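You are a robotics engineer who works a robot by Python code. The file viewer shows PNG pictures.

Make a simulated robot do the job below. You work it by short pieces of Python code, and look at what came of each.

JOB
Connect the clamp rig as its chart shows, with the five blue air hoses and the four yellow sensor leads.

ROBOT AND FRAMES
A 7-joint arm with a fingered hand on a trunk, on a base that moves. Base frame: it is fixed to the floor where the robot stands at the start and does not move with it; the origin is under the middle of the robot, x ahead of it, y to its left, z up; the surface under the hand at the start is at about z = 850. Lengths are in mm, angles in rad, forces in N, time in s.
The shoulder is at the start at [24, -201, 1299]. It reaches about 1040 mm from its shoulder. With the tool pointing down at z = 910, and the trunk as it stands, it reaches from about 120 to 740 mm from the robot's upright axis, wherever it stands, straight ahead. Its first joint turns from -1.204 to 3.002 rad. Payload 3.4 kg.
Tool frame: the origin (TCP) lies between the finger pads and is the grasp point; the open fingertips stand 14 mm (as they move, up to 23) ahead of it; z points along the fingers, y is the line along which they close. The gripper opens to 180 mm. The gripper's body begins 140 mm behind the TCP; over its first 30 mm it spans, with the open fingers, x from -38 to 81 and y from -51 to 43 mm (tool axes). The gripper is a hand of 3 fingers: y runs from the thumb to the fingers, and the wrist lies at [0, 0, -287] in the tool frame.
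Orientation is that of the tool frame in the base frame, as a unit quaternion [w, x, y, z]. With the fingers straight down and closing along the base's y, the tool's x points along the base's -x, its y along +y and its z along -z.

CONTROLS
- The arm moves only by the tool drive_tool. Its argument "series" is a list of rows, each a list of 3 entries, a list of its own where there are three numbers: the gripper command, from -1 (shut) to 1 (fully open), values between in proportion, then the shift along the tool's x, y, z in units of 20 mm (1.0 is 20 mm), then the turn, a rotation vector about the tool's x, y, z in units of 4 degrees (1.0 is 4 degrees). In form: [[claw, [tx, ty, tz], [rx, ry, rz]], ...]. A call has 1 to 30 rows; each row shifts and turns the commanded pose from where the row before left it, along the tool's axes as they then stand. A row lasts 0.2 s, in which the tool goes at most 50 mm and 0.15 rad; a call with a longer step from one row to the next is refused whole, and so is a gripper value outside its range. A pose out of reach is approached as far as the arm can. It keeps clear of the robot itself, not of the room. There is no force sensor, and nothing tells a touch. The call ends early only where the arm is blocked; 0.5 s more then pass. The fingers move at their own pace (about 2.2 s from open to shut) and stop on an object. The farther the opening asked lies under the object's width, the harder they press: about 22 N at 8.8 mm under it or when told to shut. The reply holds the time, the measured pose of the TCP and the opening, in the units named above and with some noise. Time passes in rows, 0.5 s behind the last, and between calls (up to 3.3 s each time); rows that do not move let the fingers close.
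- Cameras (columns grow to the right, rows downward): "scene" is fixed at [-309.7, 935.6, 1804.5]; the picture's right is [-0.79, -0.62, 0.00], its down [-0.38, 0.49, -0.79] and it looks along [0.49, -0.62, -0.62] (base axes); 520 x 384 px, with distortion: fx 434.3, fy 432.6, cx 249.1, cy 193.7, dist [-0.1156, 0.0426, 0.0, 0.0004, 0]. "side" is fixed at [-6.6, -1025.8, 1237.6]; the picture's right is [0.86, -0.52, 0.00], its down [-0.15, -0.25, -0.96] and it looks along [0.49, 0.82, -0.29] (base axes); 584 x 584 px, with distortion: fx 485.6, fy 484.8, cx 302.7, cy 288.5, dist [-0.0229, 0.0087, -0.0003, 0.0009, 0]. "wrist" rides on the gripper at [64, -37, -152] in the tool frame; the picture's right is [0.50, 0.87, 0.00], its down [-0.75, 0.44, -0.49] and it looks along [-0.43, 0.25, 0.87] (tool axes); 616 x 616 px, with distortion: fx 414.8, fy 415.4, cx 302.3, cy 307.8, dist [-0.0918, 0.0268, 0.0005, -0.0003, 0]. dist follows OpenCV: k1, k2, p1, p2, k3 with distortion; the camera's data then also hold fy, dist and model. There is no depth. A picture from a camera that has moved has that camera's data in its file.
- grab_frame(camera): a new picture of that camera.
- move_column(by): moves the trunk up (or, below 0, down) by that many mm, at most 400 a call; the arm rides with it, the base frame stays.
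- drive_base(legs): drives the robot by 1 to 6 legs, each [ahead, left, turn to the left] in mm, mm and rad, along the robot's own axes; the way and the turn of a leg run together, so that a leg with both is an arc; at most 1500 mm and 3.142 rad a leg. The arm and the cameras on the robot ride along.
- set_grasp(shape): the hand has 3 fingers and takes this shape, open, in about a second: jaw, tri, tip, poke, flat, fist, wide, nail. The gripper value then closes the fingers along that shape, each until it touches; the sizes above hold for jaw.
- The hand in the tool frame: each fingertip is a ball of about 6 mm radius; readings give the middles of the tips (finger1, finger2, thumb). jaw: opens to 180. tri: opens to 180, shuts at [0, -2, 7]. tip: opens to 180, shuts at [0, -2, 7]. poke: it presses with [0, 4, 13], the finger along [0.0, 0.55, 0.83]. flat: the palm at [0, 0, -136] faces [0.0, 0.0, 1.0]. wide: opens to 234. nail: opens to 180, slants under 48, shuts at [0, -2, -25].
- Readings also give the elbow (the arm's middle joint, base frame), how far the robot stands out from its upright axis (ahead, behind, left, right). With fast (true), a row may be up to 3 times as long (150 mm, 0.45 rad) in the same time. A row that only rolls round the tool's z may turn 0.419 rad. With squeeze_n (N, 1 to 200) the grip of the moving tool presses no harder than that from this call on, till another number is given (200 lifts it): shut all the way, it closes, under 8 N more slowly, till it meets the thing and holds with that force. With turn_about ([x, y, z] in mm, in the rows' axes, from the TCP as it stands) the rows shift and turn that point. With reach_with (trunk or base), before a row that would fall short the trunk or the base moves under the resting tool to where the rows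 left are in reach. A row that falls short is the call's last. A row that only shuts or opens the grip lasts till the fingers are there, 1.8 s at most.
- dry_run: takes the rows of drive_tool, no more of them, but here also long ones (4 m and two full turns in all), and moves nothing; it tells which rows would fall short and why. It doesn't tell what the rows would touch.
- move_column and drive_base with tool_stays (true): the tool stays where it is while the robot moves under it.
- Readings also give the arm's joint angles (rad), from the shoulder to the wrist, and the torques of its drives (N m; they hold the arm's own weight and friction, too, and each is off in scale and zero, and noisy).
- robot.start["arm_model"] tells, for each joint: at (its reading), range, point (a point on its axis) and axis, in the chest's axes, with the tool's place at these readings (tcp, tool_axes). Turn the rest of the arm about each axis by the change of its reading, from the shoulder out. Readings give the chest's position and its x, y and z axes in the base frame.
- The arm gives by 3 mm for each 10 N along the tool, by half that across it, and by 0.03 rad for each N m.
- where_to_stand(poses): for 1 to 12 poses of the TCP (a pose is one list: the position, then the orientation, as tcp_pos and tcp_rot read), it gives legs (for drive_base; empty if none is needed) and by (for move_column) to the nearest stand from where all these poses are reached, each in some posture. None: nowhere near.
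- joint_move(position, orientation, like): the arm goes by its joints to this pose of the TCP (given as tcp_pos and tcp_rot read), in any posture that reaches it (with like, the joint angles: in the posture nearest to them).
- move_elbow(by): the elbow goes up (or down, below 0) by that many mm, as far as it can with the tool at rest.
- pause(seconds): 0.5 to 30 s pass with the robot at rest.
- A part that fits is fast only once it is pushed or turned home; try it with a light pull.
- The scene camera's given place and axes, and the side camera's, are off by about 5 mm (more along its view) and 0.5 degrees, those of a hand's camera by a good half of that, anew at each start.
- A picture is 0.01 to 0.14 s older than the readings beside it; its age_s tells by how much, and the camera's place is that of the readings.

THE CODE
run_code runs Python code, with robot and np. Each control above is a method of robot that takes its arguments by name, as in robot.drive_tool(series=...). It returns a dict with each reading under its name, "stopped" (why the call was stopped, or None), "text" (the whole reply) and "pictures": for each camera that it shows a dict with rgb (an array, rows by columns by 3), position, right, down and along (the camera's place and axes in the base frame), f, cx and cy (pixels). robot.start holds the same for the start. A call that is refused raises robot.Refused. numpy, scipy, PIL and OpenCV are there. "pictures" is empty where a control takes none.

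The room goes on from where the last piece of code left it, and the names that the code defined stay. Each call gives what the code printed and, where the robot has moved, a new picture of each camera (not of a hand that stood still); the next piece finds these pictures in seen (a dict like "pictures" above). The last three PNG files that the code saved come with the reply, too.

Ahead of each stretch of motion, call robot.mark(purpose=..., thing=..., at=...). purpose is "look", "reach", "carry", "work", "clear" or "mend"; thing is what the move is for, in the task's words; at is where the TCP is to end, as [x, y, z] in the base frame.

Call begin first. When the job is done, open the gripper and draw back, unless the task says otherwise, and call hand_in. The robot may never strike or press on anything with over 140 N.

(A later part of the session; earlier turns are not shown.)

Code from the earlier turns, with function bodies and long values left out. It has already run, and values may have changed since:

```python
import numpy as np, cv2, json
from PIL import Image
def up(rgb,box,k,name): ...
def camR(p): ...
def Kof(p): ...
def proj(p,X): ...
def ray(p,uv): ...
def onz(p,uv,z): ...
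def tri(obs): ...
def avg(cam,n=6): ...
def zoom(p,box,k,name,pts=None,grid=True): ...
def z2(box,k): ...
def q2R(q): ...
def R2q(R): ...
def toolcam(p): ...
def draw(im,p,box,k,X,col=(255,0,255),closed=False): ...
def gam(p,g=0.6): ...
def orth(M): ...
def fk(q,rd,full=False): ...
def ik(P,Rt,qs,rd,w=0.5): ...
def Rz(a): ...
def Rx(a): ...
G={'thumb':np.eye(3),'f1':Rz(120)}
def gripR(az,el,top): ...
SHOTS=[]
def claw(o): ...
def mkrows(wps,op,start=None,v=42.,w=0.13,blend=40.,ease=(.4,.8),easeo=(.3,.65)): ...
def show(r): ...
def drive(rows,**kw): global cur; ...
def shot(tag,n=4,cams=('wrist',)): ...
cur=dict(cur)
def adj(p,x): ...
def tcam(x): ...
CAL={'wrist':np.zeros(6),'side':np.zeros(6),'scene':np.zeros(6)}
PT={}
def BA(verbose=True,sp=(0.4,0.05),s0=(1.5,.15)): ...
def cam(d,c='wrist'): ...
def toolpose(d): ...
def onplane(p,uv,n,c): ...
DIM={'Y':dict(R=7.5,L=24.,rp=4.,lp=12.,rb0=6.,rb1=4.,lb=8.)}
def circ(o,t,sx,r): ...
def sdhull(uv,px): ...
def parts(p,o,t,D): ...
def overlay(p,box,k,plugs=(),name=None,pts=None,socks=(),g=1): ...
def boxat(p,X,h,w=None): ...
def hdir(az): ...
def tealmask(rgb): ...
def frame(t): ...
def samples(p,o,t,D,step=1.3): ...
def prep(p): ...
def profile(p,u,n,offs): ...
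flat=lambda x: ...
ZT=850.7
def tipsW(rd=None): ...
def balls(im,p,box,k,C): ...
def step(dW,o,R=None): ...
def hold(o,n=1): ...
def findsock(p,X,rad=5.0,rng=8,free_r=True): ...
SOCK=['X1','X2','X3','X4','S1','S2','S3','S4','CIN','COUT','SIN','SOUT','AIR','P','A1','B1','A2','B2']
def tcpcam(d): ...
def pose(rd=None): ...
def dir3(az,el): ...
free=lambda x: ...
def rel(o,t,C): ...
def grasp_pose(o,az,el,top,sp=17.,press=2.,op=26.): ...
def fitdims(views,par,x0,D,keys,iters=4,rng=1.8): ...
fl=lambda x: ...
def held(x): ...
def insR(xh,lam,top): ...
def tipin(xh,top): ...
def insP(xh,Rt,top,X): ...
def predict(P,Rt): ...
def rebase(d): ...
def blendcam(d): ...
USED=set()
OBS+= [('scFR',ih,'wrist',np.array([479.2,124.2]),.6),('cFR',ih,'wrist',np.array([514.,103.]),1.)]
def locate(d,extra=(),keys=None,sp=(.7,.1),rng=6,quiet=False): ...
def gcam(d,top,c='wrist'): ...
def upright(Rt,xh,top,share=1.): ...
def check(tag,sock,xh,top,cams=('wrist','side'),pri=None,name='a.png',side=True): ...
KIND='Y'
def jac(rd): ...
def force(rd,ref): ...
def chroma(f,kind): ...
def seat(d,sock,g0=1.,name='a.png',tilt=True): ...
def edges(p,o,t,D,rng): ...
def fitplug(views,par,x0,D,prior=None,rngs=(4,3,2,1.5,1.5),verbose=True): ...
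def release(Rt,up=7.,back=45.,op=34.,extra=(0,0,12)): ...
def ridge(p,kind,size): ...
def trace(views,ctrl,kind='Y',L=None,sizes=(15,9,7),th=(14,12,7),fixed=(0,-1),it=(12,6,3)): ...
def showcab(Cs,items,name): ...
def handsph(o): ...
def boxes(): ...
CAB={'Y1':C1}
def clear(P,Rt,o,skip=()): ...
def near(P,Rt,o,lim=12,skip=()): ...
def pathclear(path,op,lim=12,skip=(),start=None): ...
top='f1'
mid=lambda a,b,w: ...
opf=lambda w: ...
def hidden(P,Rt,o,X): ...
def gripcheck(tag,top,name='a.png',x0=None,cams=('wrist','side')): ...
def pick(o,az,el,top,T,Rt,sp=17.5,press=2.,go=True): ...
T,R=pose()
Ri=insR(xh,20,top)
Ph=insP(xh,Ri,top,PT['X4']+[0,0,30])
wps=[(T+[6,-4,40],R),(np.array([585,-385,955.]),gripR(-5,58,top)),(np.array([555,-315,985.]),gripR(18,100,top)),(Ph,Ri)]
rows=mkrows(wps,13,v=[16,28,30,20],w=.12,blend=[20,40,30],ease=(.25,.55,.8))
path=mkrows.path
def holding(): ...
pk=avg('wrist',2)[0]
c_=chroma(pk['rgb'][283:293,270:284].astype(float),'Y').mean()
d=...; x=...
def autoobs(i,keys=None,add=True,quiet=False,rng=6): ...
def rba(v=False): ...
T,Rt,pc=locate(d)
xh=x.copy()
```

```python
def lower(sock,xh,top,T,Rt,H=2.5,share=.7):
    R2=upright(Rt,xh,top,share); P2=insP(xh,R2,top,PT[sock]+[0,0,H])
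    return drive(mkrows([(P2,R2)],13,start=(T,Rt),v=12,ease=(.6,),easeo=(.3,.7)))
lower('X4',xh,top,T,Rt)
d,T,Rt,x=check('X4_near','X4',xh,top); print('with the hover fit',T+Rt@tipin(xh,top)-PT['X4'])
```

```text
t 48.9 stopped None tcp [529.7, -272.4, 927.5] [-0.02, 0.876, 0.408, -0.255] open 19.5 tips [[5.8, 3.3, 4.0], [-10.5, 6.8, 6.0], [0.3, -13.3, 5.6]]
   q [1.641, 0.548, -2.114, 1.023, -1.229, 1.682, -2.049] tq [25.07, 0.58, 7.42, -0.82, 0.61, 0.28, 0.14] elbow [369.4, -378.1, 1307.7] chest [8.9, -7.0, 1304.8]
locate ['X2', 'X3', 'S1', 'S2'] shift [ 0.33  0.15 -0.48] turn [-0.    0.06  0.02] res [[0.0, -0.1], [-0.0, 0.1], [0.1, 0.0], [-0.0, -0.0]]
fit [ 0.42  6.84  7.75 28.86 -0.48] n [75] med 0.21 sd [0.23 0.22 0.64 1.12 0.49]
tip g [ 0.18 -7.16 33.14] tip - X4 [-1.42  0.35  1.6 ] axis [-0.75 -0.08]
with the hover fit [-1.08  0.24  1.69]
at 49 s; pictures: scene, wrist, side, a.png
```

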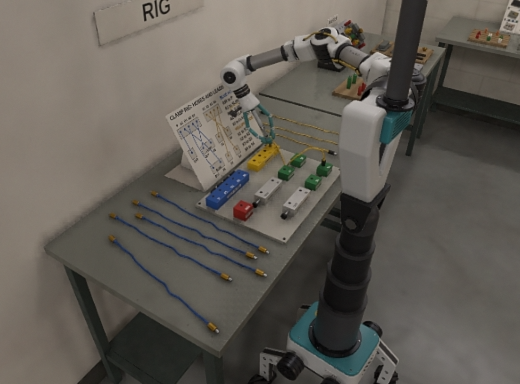

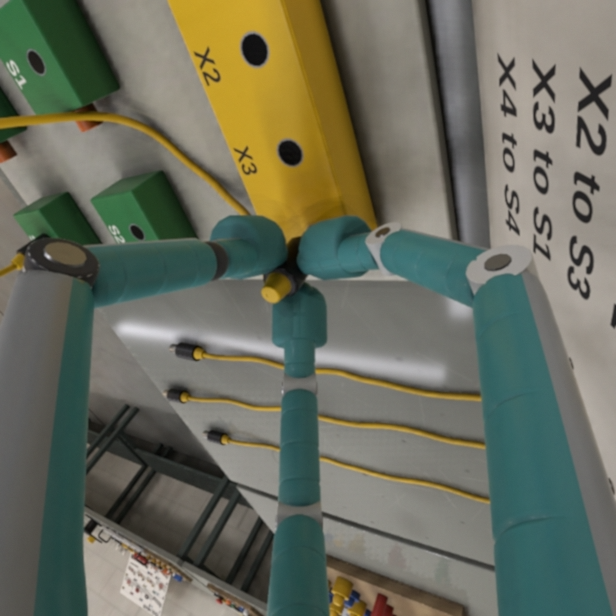

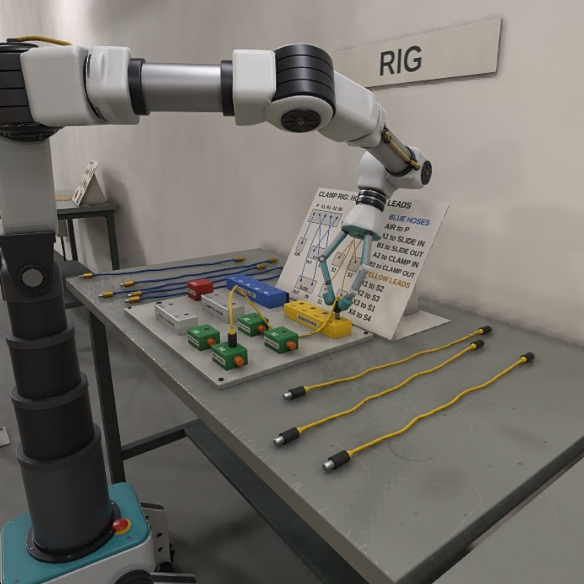

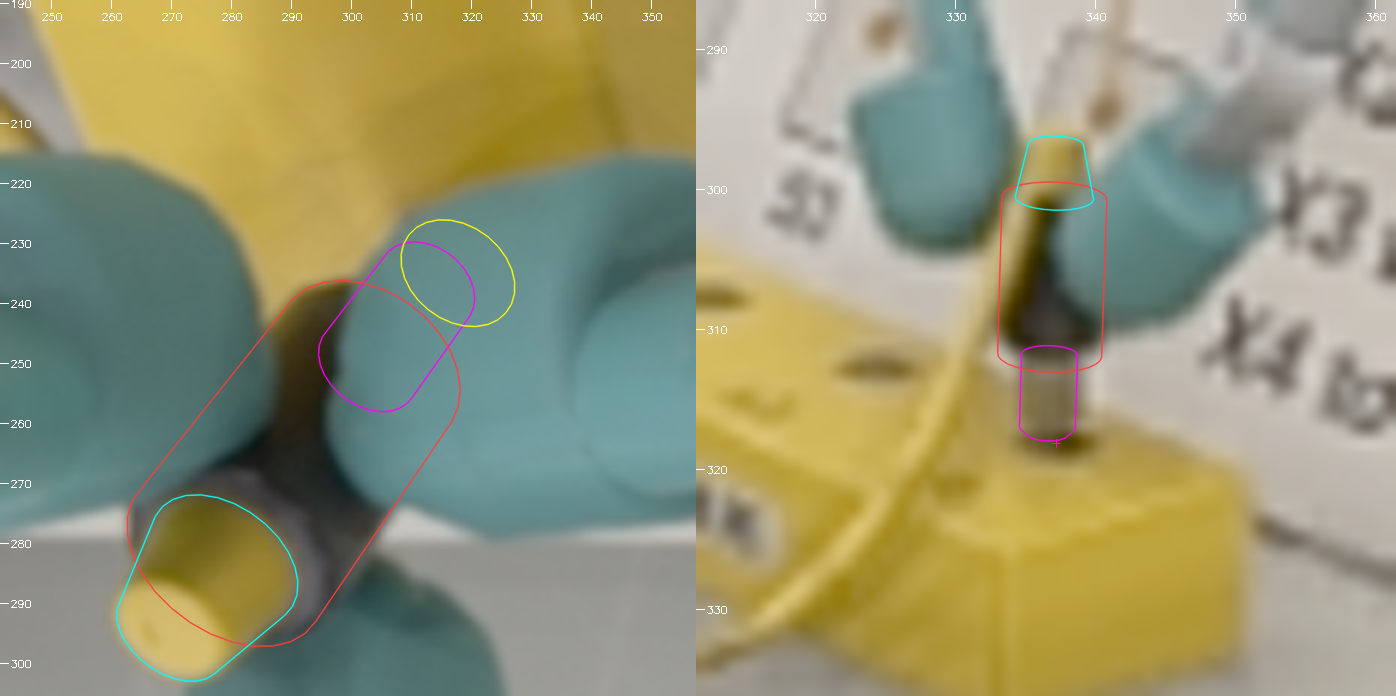

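```python
d0=d; print([d0[c]['age_s'] for c in('wrist','side')])
d,T,Rt,x=check('X4_near2','X4',xh,top); print('with the hover fit',T+Rt@tipin(xh,top)-PT['X4'],[d[c]['age_s'] for c in('wrist','side')])
for c in('wrist','side'):
    df=np.abs(d[c]['rgb'].astype(float)-d0[c]['rgb']).mean(2); print(c,df.mean(),np.percentile(df,99.9))
```

```text
[0.017, 0.099]
locate ['X2', 'X3', 'S1', 'S2'] shift [ 0.33  0.15 -0.48] turn [-0.    0.06  0.02] res [[0.0, -0.1], [-0.0, 0.1], [0.1, 0.0], [-0.0, -0.0]]
fit [ 0.42  6.83  7.74 28.86 -0.47] n [75] med 0.21 sd [0.24 0.22 0.64 1.12 0.49]
tip g [ 0.18 -7.17 33.14] tip - X4 [-1.41  0.35  1.6 ] axis [-0.75 -0.09]
with the hover fit [-1.08  0.24  1.69] [0.017, 0.099]
wrist 3.3269136166863436 6.666666666666667
side 0.4298736864327266 1.6666666666666667
at 49 s; pictures: a.png
```

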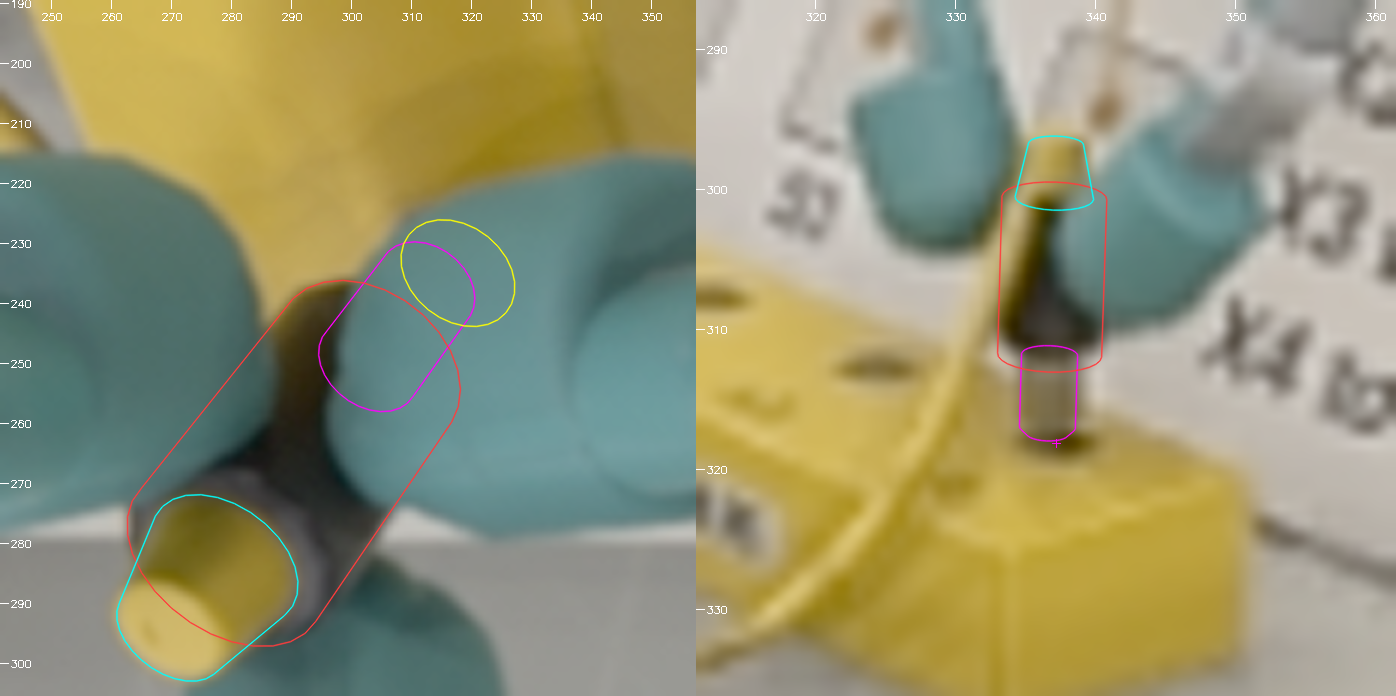

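```python
def push(sock,e,Rt,over=8.,name='a.png'):
    ref=dict(cur); tot=e[2]+12+over
    rows=[step([-e[0],-e[1],-max(0,e[2]-1.5)*.5],13,Rt)]; rest=tot-max(0,e[2]-1.5)*.5
    for w in(.08,.14,.2,.22,.21,.15): rows.append(step([0,0,-rest*w],13,Rt))
    drive(rows); F=force(cur,ref); d=rebase(shot(sock+'_home',3,('wrist','side'))); T,Rt2,pc=locate(d); xs=seat(d,sock,0.5,name); print('F',F,'gap %.2f'%xs[0]); push.ref=ref
    return d,T,Rt2,xs,F
xm=(x+xh)/2; e=T+Rt@tipin(xm,top)-PT['X4']; e[1]+=.2; print(e)
robot.mark(purpose="work",thing="push the yellow lead's plug into X4",at=(T-e-[0,0,12]).tolist())
d,T,Rt,xs,F=push('X4',e,Rt)
```

```text
[-1.25  0.5   1.64]
t 50.8 stopped None tcp [532.8, -272.7, 908.6] [-0.021, 0.876, 0.407, -0.256] open 20.9 tips [[2.6, 1.8, 2.7], [-12.9, 4.8, 5.1], [-0.3, -11.9, 5.7]]
   q [1.606, 0.531, -2.112, 0.979, -1.232, 1.667, -2.068] tq [19.89, 1.34, 4.97, 0.45, 0.11, -0.74, 0.09] elbow [371.8, -373.0, 1298.7] chest [7.4, -4.3, 1304.4]
locate ['X2', 'X3'] shift [-0.07  0.04  0.84] turn [-0.01 -0.01 -0.02] res [[-0.1, -0.1], [0.1, 0.1]]
fit [-0.83  0.45 -0.59 -0.07  0.07] n [66] med 0.29 sd [0.21 0.32 0.32 0.09 0.09]
F [1.71 0.12 9.77] gap -0.83
at 51 s; pictures: scene, wrist, side, a.png
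```

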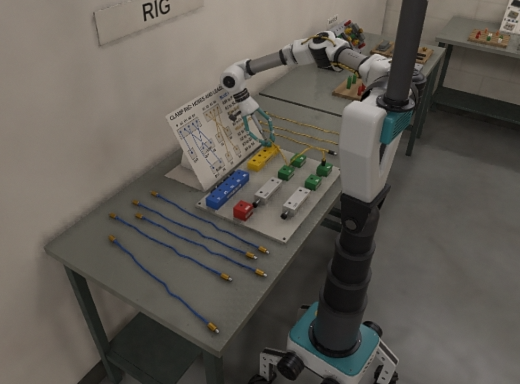

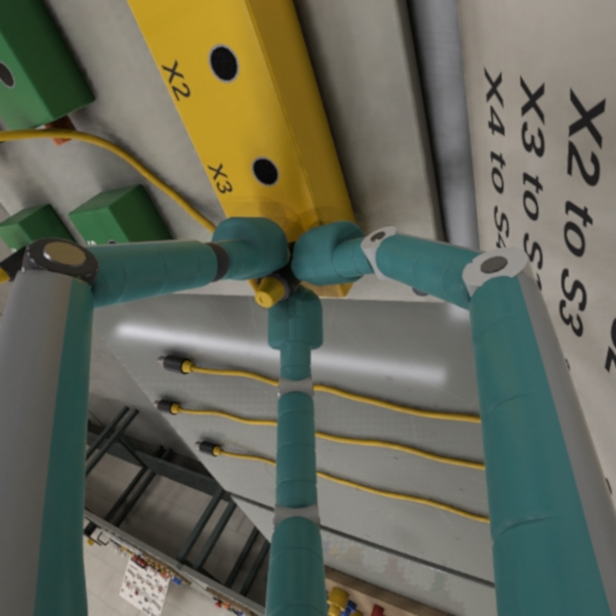

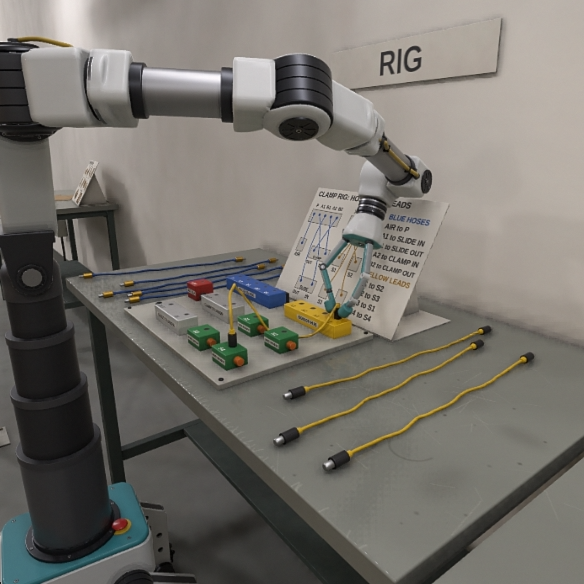

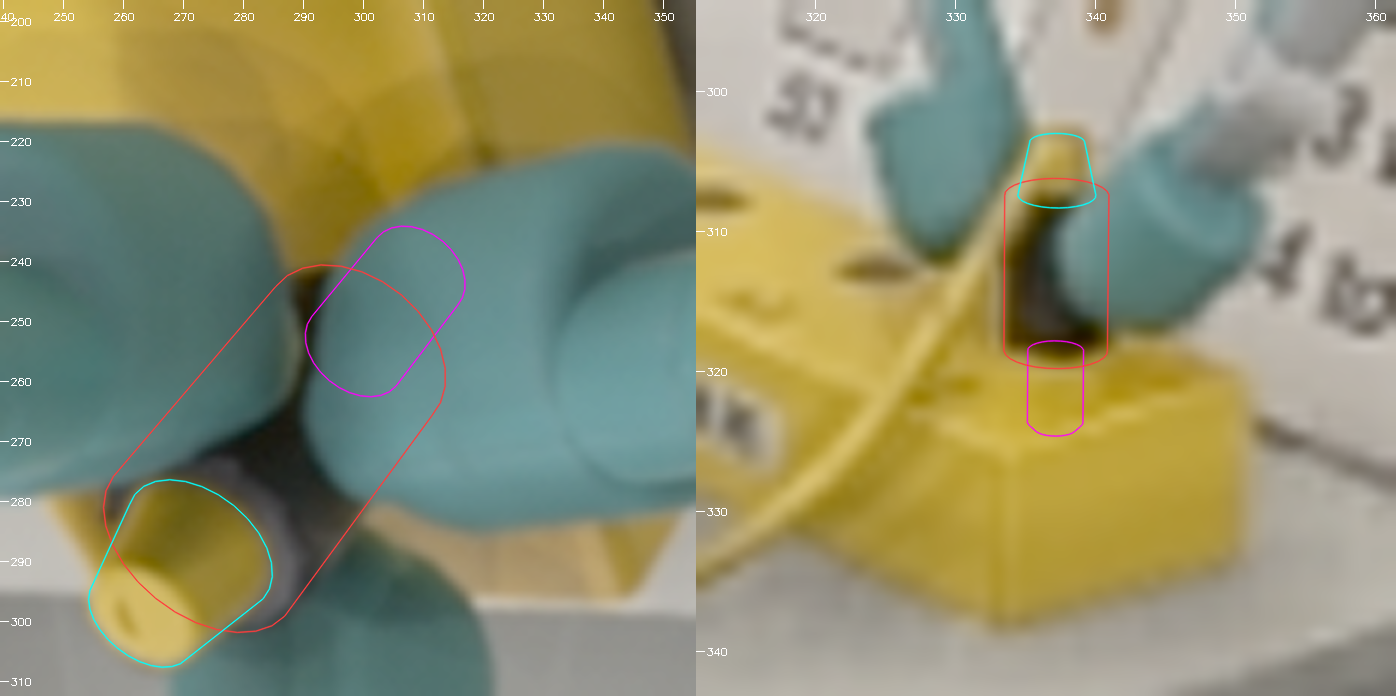

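```python
def release(Rt,up=7.,back=40.,op=30.,extra=(0,0,14),op2=None):
    b=-Rt[:,2]*back+np.array(extra); op2=op2 or op+12
    return [step([0,0,up*.6],13,Rt),step([0,0,up*.4],13,Rt),step([0,0,1.],op-4,Rt),step(b*.1+[0,0,2],op,Rt),step(b*.3,op,Rt),step(b*.37,op,Rt),step(b*.23,op2,Rt)]
robot.mark(purpose="clear",thing="yellow lead's plug in X4",at=(T-Rt[:,2]*35+[-10,0,32]).tolist())
r=drive(release(Rt,back=35,extra=(-8,-3,22)))
USED.add('X4'); d=rebase(shot('X4_left',4,('wrist','side','scene'))); T,Rt,pc=locate(d); seat(d,'X4',0)
p0=blendcam(SHOTS[0]); pf=blendcam([q for q in SHOTS if q['tag']=='Y1f_pre'][0]); ps=cam(d,'side')
FAR={}
for nm,g,vs in [('Y2',[813,-417,2],[p0,ps]),('Y3',[738,-459,7],[p0,pf,ps]),('Y4',[768,-548,6],[p0,pf,ps])]:
    x=fitplug(vs,fl,g,DIM['Y'],rngs=(5,4,3,2,1.5,1.5)); FAR[nm]=x
Image.fromarray(np.hstack([overlay(p0,(120,470,250,560),5,[(*fl(x),DIM['Y']) for x in FAR.values()]),overlay(ps,(450,310,550,385),6,[(*fl(x),DIM['Y']) for x in FAR.values()])])).save('b.png')
for az in(2,8,14,20):
    for el in(32,36):
        Pg,Rg=grasp_pose(fl(FAR['Y2'])[0],az,el,top); print(az,el,near(Pg,Rg,26,40,skip=('table',)),near(Pg-Rg[:,2]*50+[0,0,28],Rg,60,40))
USED.add('X2'); Ri=insR(xh,0,top)
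for lam in(20,0,-20,-40,-60,-84):
    Ri=insR(xh,lam,top); print(lam,near(insP(xh,Ri,top,PT['X3']-[0,0,15]),Ri,30,25,skip=('~Y1',)))
USED.discard('X2')
```

```text
t 53.3 stopped None tcp [538.5, -269.2, 967.2] [-0.021, 0.876, 0.408, -0.256] open 42.2 tips [[24.1, 14.1, 7.1], [-24.6, 13.2, 7.4], [0.2, -27.2, 6.9]]
   q [1.688, 0.543, -2.084, 1.009, -1.223, 1.756, -2.054] tq [26.06, -0.74, 7.81, -1.45, 0.7, 0.35, 0.13] elbow [366.3, -373.6, 1325.0] chest [8.4, -5.3, 1305.1]
locate ['X2', 'X3', 'S1', 'S2', 'S3'] shift [0.58 0.11 0.02] turn [ 0.01  0.01 -0.  ] res [[-0.0, -0.1], [0.0, 0.0], [0.1, 0.1], [0.1, 0.1], [-0.1, -0.1]]
fit [ 0.62  0.42 -0.09 -0.08  0.1 ] n [128] med 0.17 sd [0.24 0.3  0.3  0.08 0.09]
fit [ 807.62 -417.69    1.94] n [41, 27] med 0.19 sd [0.68 0.55 1.84]
fit [ 733.37 -455.44    9.45] n [32, 100, 30] med 0.22 sd [0.21 0.27 0.83]
fit [ 763.87 -545.59    6.13] n [46, 67, 31] med 0.29 sd [0.3  0.38 1.25]
2 32 {'chart': (-8.3, 'cam')} {'chart': (15.1, 'thp')}
2 36 {'chart': (-11.2, 'cam')} {'chart': (15.0, 'thp')}
8 32 {'chart': (6.3, 'cam')} {'chart': (26.3, 'thp')}
8 36 {'chart': (3.5, 'cam')} {'chart': (25.9, 'thp')}
14 32 {'chart': (21.7, 'cam')} {}
14 36 {'chart': (18.4, 'cam')} {'chart': (39.9, 'thp')}
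20 32 {'chart': (37.2, 'cam')} {}
20 36 {'chart': (33.4, 'cam')} {}
20 {'plugX4': (-0.2, 'f2d'), 'plugX2': (1.2, 'thd'), 'hub': (3.6, 'f1d'), 'chart': (12.5, 'f1p')}
0 {'plugX2': (-2.5, 'thd'), 'plugX4': (-0.5, 'f2d'), 'hub': (4.3, 'f1d'), 'chart': (10.5, 'f1p')}
-20 {'hub': (2.0, 'f1d'), 'chart': (3.0, 'cam'), 'plugX2': (4.0, 'thd'), 'plugX4': (7.1, 'f2d')}
-40 {'hub': (-2.9, 'f1d'), 'chart': (8.1, 'cam'), 'plugX2': (13.1, 'thd'), 'plugX4': (14.4, 'f1d')}
-60 {'hub': (-5.3, 'f1d'), 'plugX4': (2.6, 'f1d'), 'plugX2': (20.4, 'thd')}
-84 {'plugX4': (-11.4, 'f1d'), 'hub': (-5.3, 'f1d')}
at 53 s; pictures: scene, wrist, side, a.png, b.png
```

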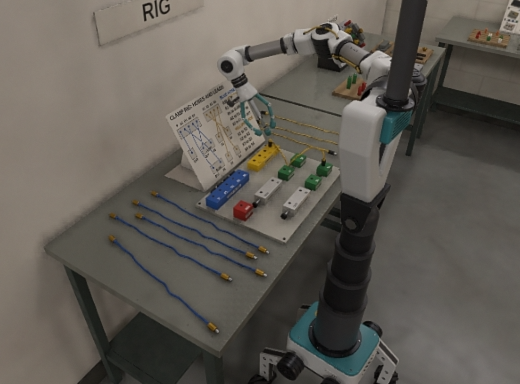

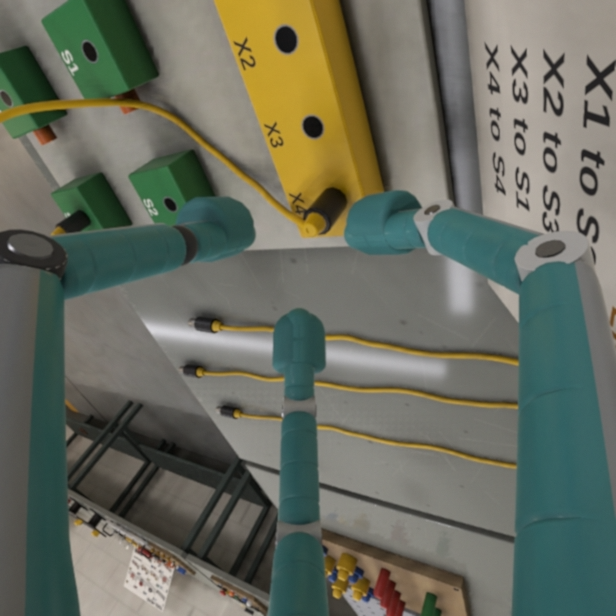

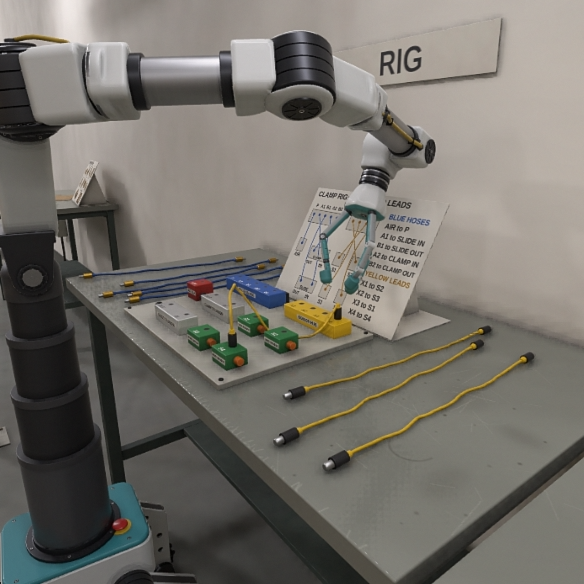

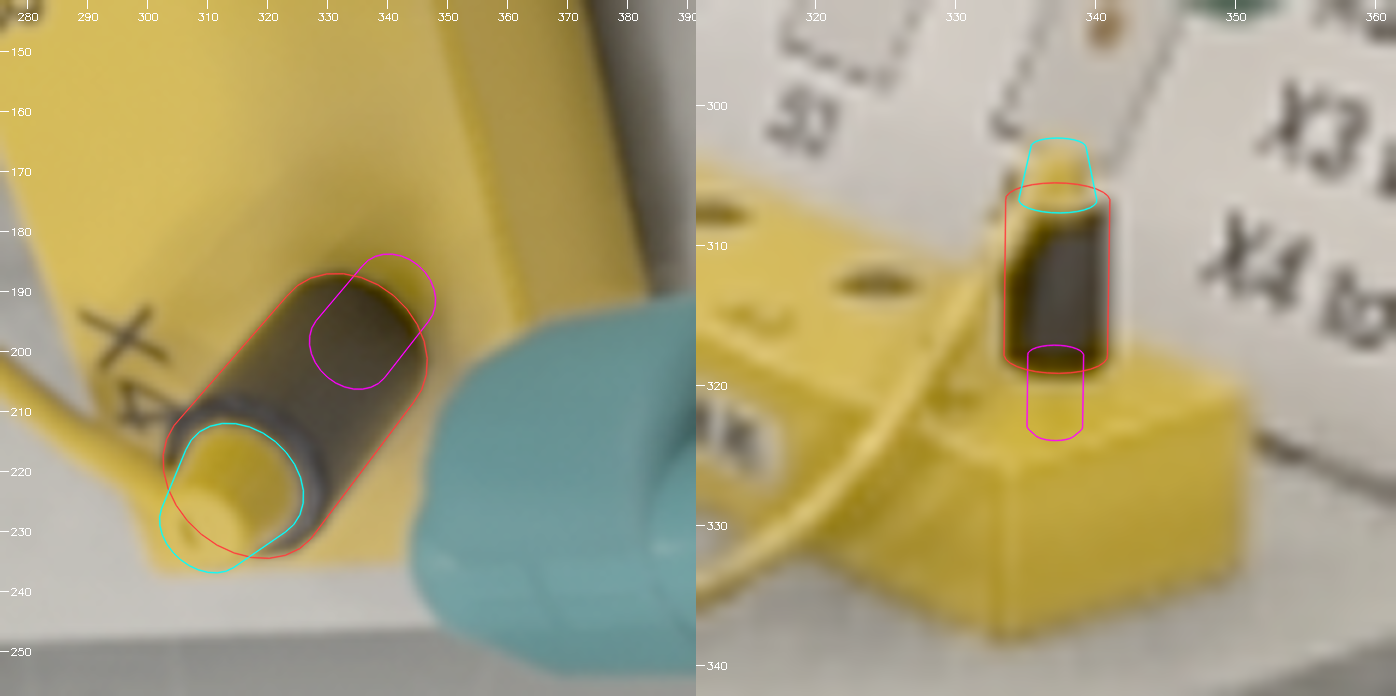

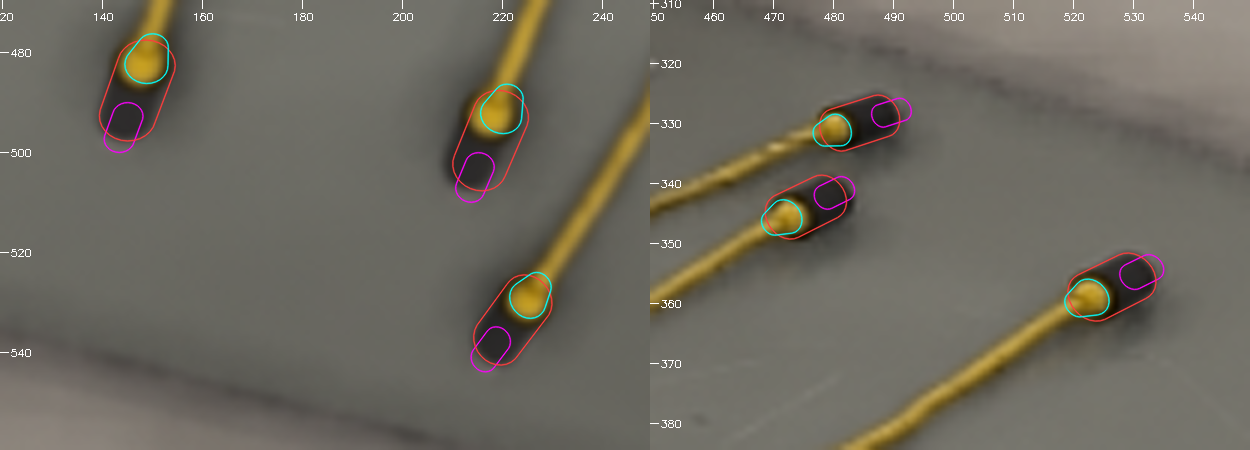

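```python
ps=cam(d,'side'); psc=cam(d,'scene')
CAB['Y1']=trace([pc,ps,psc],[PT['S4']+[0,0,32],[300,-268,968],[335,-222,960],[392,-212,905],[440,-232,870],[485,-262,885],PT['X4']+[0,0,30]],it=(6,4,2)); print(CAB['Y1'][::10])
showcab([CAB['Y1']],[(ps,(200,260,370,370),4),(psc,(250,120,350,190),6)],'a.png')
def pregrasp(o,az,el,top,back=50,up=28):
    Pg,Rg=grasp_pose(o,az,el,top); return Pg-Rg[:,2]*back+[0,0,up],Rg,Pg
o2=fl(FAR['Y2'])[0]; Ppre,Rg,Pg=pregrasp(o2,14,32,top); T,R=pose()
via=[(np.array([545,-360,985.]),mid(R,Rg,.25)),(np.array([630,-455,975.]),mid(R,Rg,.7))]
rows=mkrows(via+[(Ppre,Rg)],60,blend=60,w=.14); print(len(rows),pathclear(mkrows.path,60,30))
more=mkrows([(Pg,Rg)],26,start=(Ppre,Rg)); print(pathclear(mkrows.path,26,20,start=(Ppre,Rg))); print(robot.dry_run(series=rows+more)['text'])
print('wall',onz(ps,(540,334.5),850.7),onz(ps,(480,316),850.7))
```

```text
length 388.0
[[ 287.87 -292.46  924.71]
 [ 293.54 -273.96  961.46]
 [ 315.71 -240.98  977.66]
 [ 341.53 -210.56  967.3 ]
 [ 362.72 -197.42  931.67]
 [ 387.02 -207.25  897.66]
 [ 417.97 -233.08  882.14]
 [ 452.55 -259.88  885.9 ]
 [ 489.   -277.1   902.74]]
13 {}
{'table': (-2.0, 'f2d', 3)}
every row is in reach
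fingertips at the last pose, as now bent (base frame): [[810.0, -417.0, 885.0], [794.0, -445.0, 850.0], [783.0, -400.0, 850.0]]
wall [ 889.57 -482.94  850.7 ] [ 873.46 -343.45  850.7 ]
at 53 s; pictures: scene, wrist, side, a.png
```

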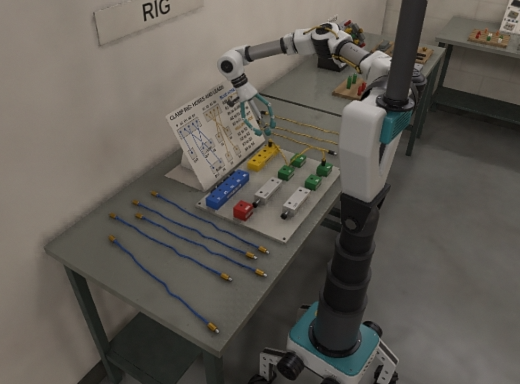

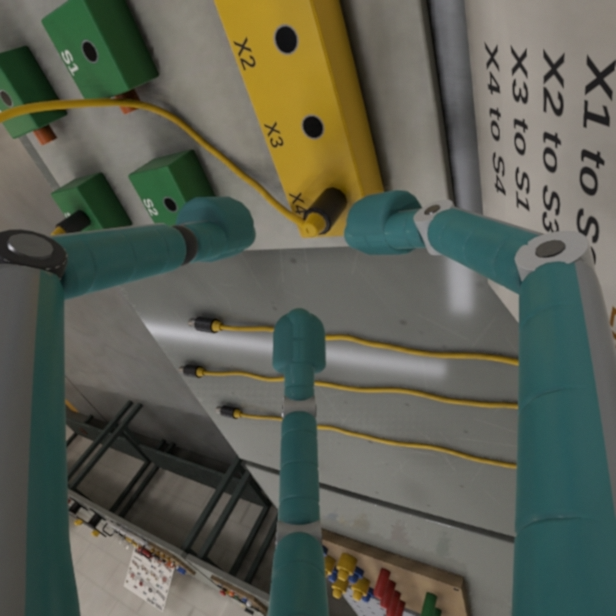

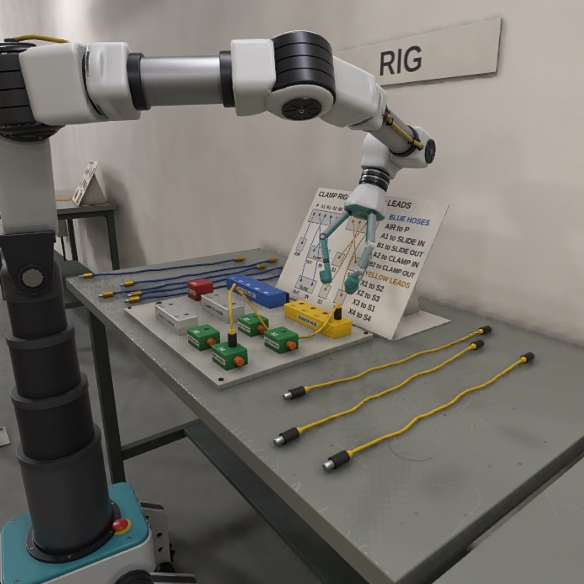

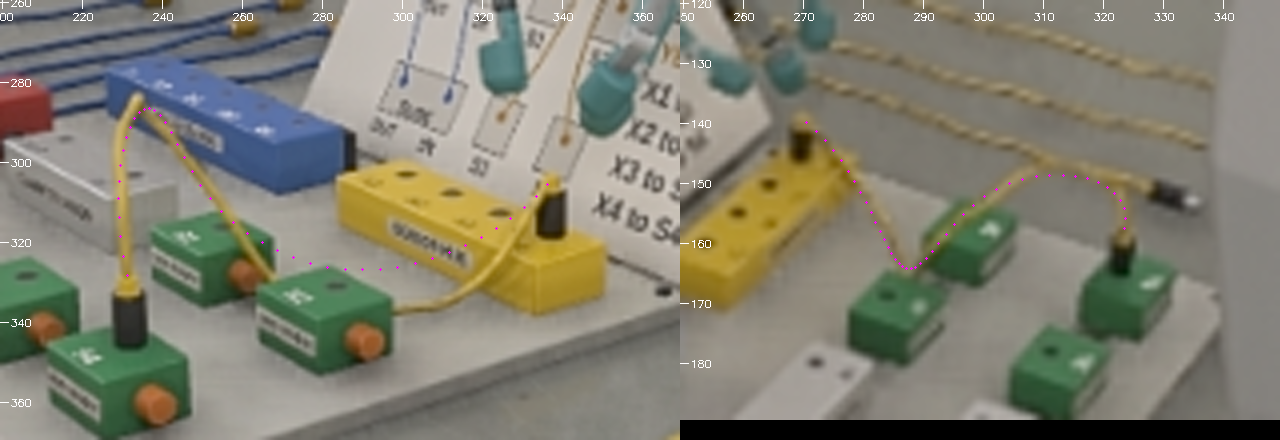

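```python
def look(tag,g,name='a.png',rngs=(7,5,3,2,1.5,1.5),cams=('wrist','side'),h=70):
    d=rebase(shot(tag,4,cams)); T,Rt,pc=locate(d,quiet=True); zc_=ZT+DIM[KIND]['R']+.1
    par=lambda x:flat([x[0],x[1],zc_,x[2]]); x=fitplug([pc],par,g,DIM[KIND],rngs=rngs); o,t=par(x)
    overlay(pc,boxat(pc,o-12*t,h),int(420/h),[(o,t,DIM[KIND])],name,g=.7); return d,T,Rt,o,x[2]
robot.mark(purpose="reach",thing="far plug of the second yellow sensor lead",at=Pg.tolist())
r=drive(rows); d,T,Rt,o,az=look('Y2f_pre',FAR['Y2'])
```

```text
t 57.2 stopped None tcp [748.4, -431.0, 919.0] [0.067, 0.813, 0.328, 0.476] open 60.0 tips [[32.1, 18.2, 7.4], [-31.9, 17.5, 7.0], [0.3, -35.7, 7.3]]
   q [0.934, 1.136, -1.393, 1.248, -0.866, 0.14, -2.995] tq [16.89, 10.42, 8.85, 2.3, 0.33, -0.6, 0.11] elbow [179.5, -536.9, 1200.1] chest [5.9, -7.5, 1311.0]
fit [ 807.61 -415.83    2.66] n [120] med 0.16 sd [0.14 0.15 0.44]
at 57 s; pictures: scene, wrist, side, a.png
```

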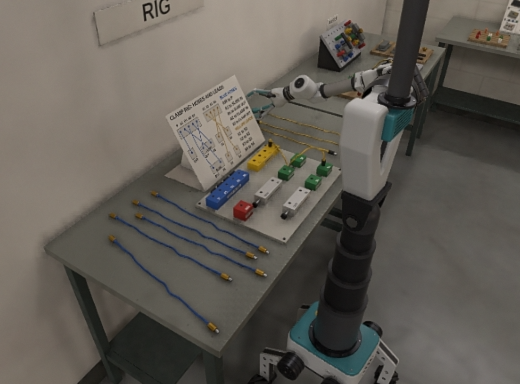

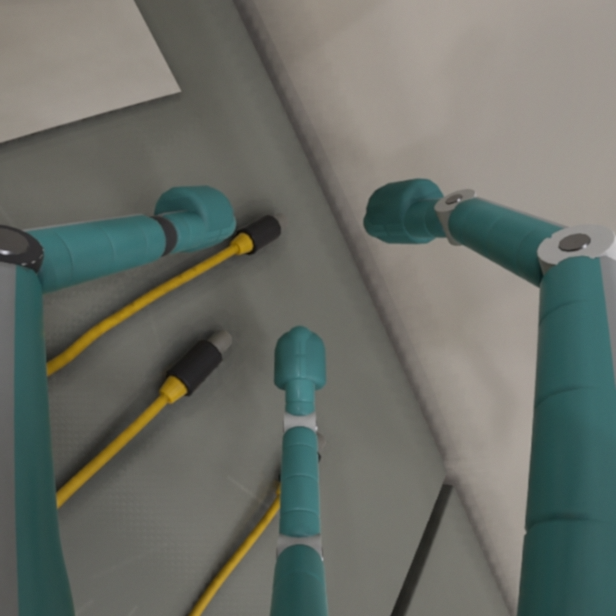

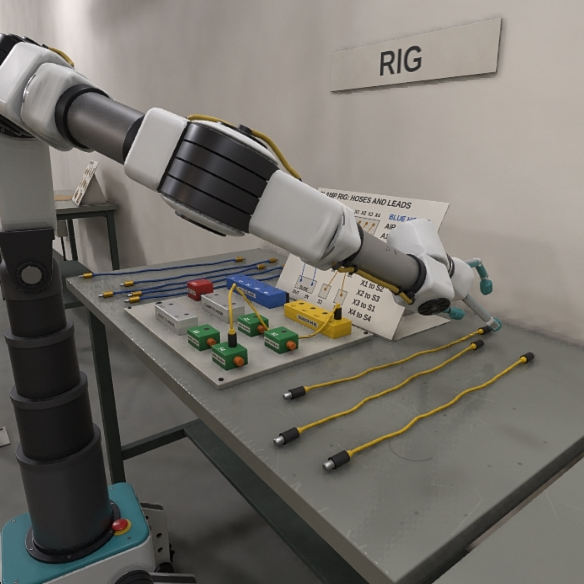

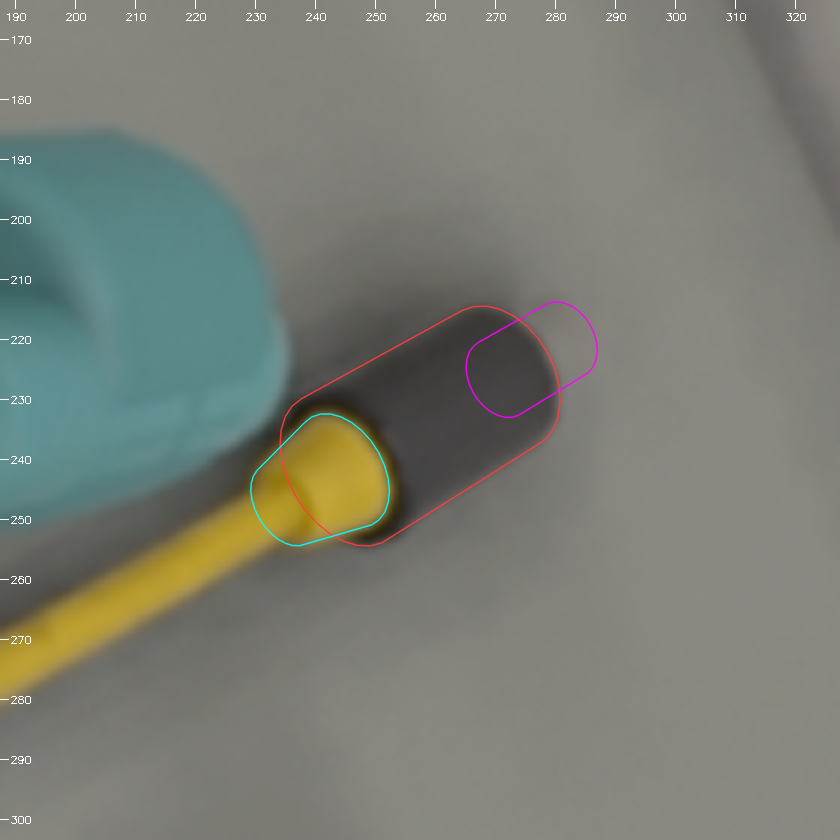

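```python
def pick(o,azp,el,top,T,Rt,az=None,sp=17.5,press=2.,lim=0.):
    az=azp if az is None else az; oo=o-sp*hdir(azp)+sp*hdir(az)
    Pg,Rg=grasp_pose(oo,az,el,top,sp=sp,press=press)
    rows=mkrows([(Pg+[0,0,17]-7*hdir(az),Rg),(Pg,Rg)],lambda w:np.interp(w,[0,.35],[40,26]),start=(T,Rt),v=[18,8],blend=10,ease=(.5,),easeo=(.35,.7))
    cl=pathclear(mkrows.path,30,15,skip=('table',)); print('grasp',Pg,cl); dr=robot.dry_run(series=rows)['text']
    if 'every row is in reach' not in dr or any(v[0]<lim for k,v in cl.items() if k[0]!='~'): print('NOT RUN',dr); return None
    drive(rows+[step([0,0,-.3],26,Rg),step([0,0,-.3],21,Rg),step([0,0,0],21,Rg)]+hold(13,2)); print('tips',tipsW()[:,2],np.array(cur['fingertips'])@G[top])
    return Pg,Rg
if pick(o,az,32,top,T,Rt,az=10.5): d,x=gripcheck('Y2f_closed',top,x0=[0,7,8,31,3])
```

```text
grasp [ 788.18 -417.    866.47] {'chart': (9.5, 'cam', 6)}
t 60.7 stopped None tcp [790.0, -418.0, 866.5] [0.082, 0.82, 0.3, 0.481] open 15.9 tips [[5.8, 2.9, 5.1], [-11.4, 7.9, 7.0], [0.1, -13.4, 6.3]]
   q [0.81, 0.946, -1.162, 1.037, -1.147, 0.169, -2.838] tq [18.35, 11.68, 8.11, 4.07, 0.47, -0.47, 0.15] elbow [208.8, -496.1, 1141.7] chest [6.6, -7.9, 1302.7]
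tips [869.39 857.81 857.66] [[ -0.39  -6.47   5.1 ]
 [ 12.54   5.92   7.  ]
 [-11.65   6.61   6.3 ]]
fit [ 0.19  6.37  7.32 32.53  2.53] n [65] med 0.17 sd [0.24 0.32 0.66 1.95 0.69]
   s -12.0 side -0.3 up 12.0 dist 12.0
   s -16.5 side -12.3 up -0.6 dist 12.4
   s -18.5 side 11.7 up 1.4 dist 11.8
tip [ 1.47 -9.21 31.75]
at 61 s; pictures: scene, wrist, side, a.png
```

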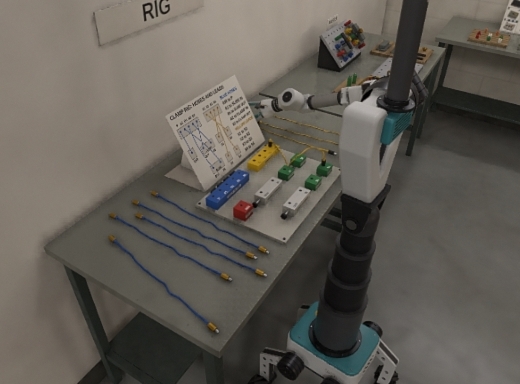

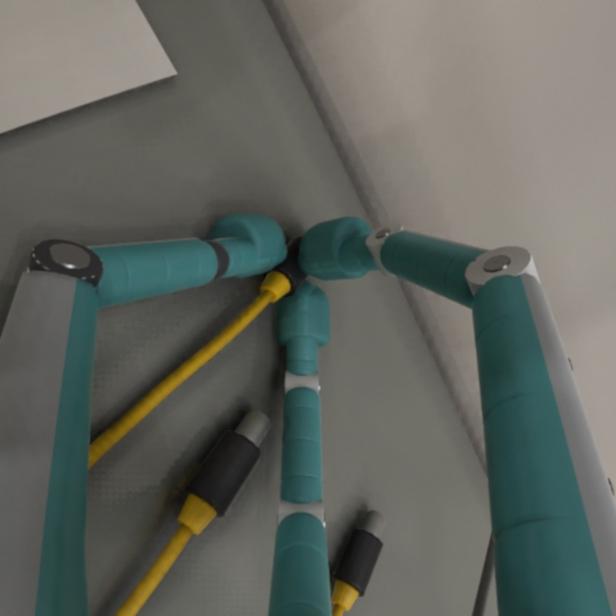

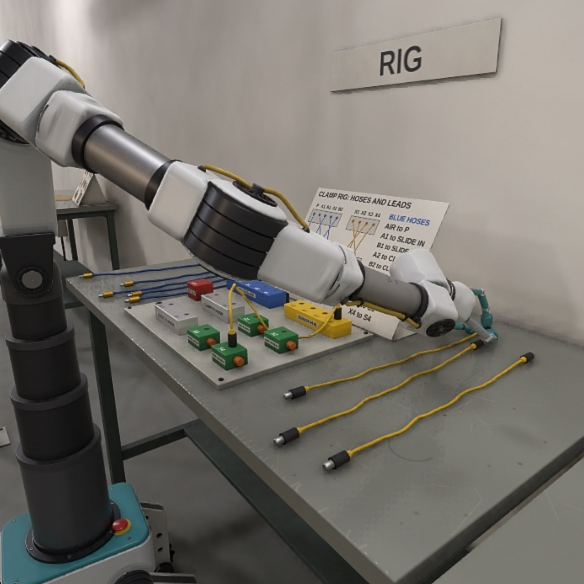

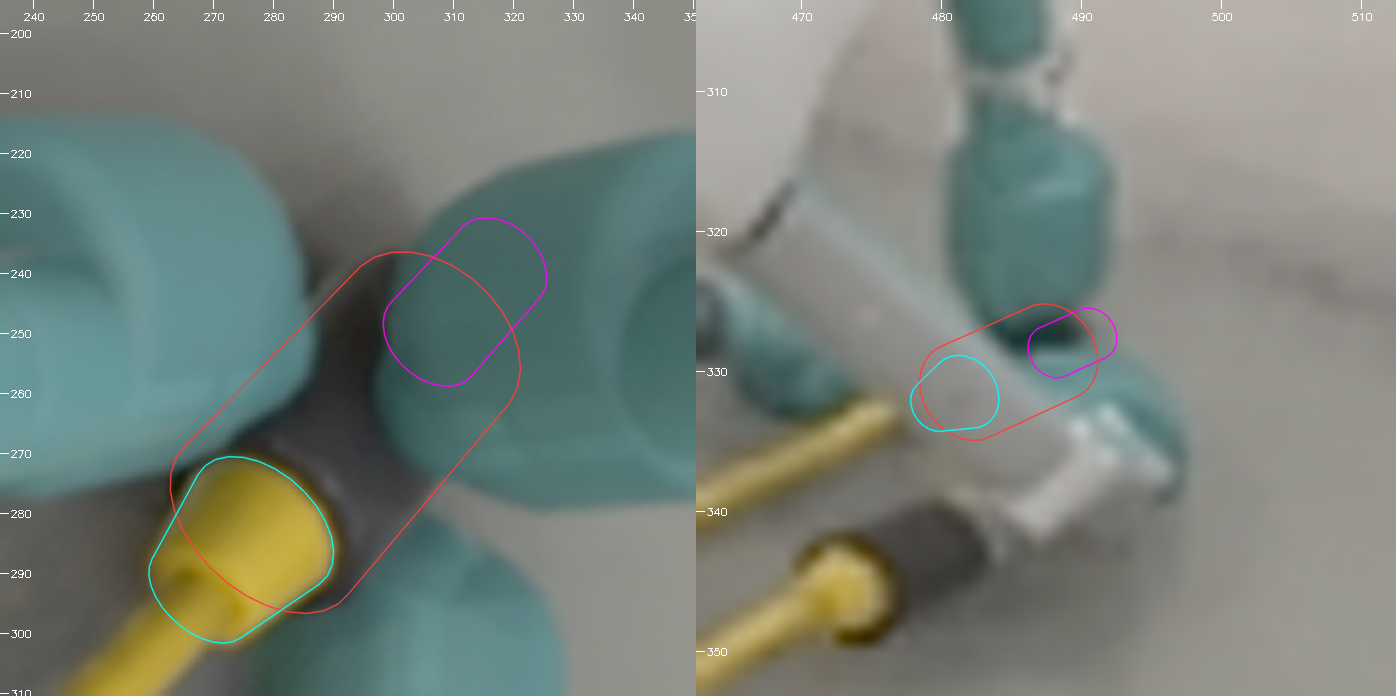

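```python
def carry(wps,v,blend,lim=6.,w=.12,skip=(),chk=True):
    rows=mkrows(wps,13,v=v,w=w,blend=blend,ease=(.25,.55,.8)); cl=pathclear(mkrows.path,13,25,skip=('table',)+tuple(skip)); print(len(rows),'rows',cl)
    dr=robot.dry_run(series=rows[:29]+([step([0,0,-48],13,wps[-1][1])] if len(rows)<=29 else []))['text']
    if 'every row is in reach' not in dr or any(v_[0]<lim and v_[2]>1 for k,v_ in cl.items() if k[0]!='~'): print('NOT RUN',dr); return False
    if chk:
        drive(rows[:3]); pk=avg('wrist',1)[0]; c_=chroma(pk['rgb'][283:293,270:284].astype(float),KIND).mean(); print('held',round(holding(),1),round(c_))
        if c_<25 or holding()<19: print('LOST'); return False
        rows=rows[3:]
    r=drive(rows+hold(13,1)); return not r['stopped']
def hoverpose(sock,xh,lam,top,H=30.):
    Ri=insR(xh,lam,top); print('at depth',near(insP(xh,Ri,top,PT[sock]-[0,0,14]),Ri,28,15)); return insP(xh,Ri,top,PT[sock]+[0,0,H]),Ri
PRI=np.array([0.1,7,7.8,0,0])
xh=x.copy(); T,R=pose(); Ph,Ri=hoverpose('X2',xh,30,top)
robot.mark(purpose="carry",thing="second yellow sensor lead, far plug to socket X2",at=(Ph-[0,0,42]).tolist())
wps=[(T+[-8,-8,45],R),(np.array([680,-455,1010.]),gripR(10,48,top)),(np.array([535,-385,1075.]),gripR(18,80,top)),(np.array([495,-235,1035.]),gripR(28,112,top)),(Ph,Ri)]
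if carry(wps,[18,36,38,38,22],[20,60,60,40]): d,T,Rt,x=check('X2_hover','X2',xh,top,cams=('wrist','side','scene'),pri=PRI)
```

```text
at depth {'hub': (0.1, 'f1d'), 'chart': (14.3, 'f1p')}
23 rows {'chart': (11.0, 'cam', 0)}
t 62.0 stopped None tcp [784.6, -422.2, 894.0] [0.082, 0.82, 0.301, 0.479] open 15.5 tips [[6.4, 4.2, 5.3], [-11.8, 7.5, 6.5], [-0.1, -14.6, 6.5]]
   q [0.895, 1.011, -1.258, 1.103, -1.22, 0.171, -2.691] tq [18.58, 11.76, 9.0, 3.39, 0.64, -0.64, 0.1] elbow [208.5, -510.2, 1164.2] chest [6.9, -8.1, 1302.7]
held 25.0 120
t 67.5 stopped None tcp [520.0, -191.8, 954.2] [-0.02, 0.829, 0.485, -0.277] open 16.1 tips [[6.3, 4.5, 4.7], [-10.6, 6.7, 7.5], [-0.1, -14.6, 6.5]]
   q [1.513, 0.442, -1.81, 1.023, -1.417, 1.871, -2.051] tq [25.78, -0.01, 8.03, 0.23, 0.7, 0.54, 0.09] elbow [383.7, -338.1, 1287.8] chest [7.3, -5.3, 1316.6]
locate ['X1', 'S1', 'S3'] shift [ 0.57 -0.25  0.3 ] turn [-0.05 -0.02 -0.06] res [[0.0, -0.1], [0.2, 0.2], [-0.2, -0.1]]
fit [-0.32  6.74  8.28 32.73  0.5 ] n [79] med 0.30 sd [0.23 0.21 0.64 1.04 0.48]
tip g [-0.07 -8.94 32.68] tip - X2 [-2.84  1.62 29.35] axis [-0.87  1.73]
at 69 s; pictures: scene, wrist, side, a.png
```

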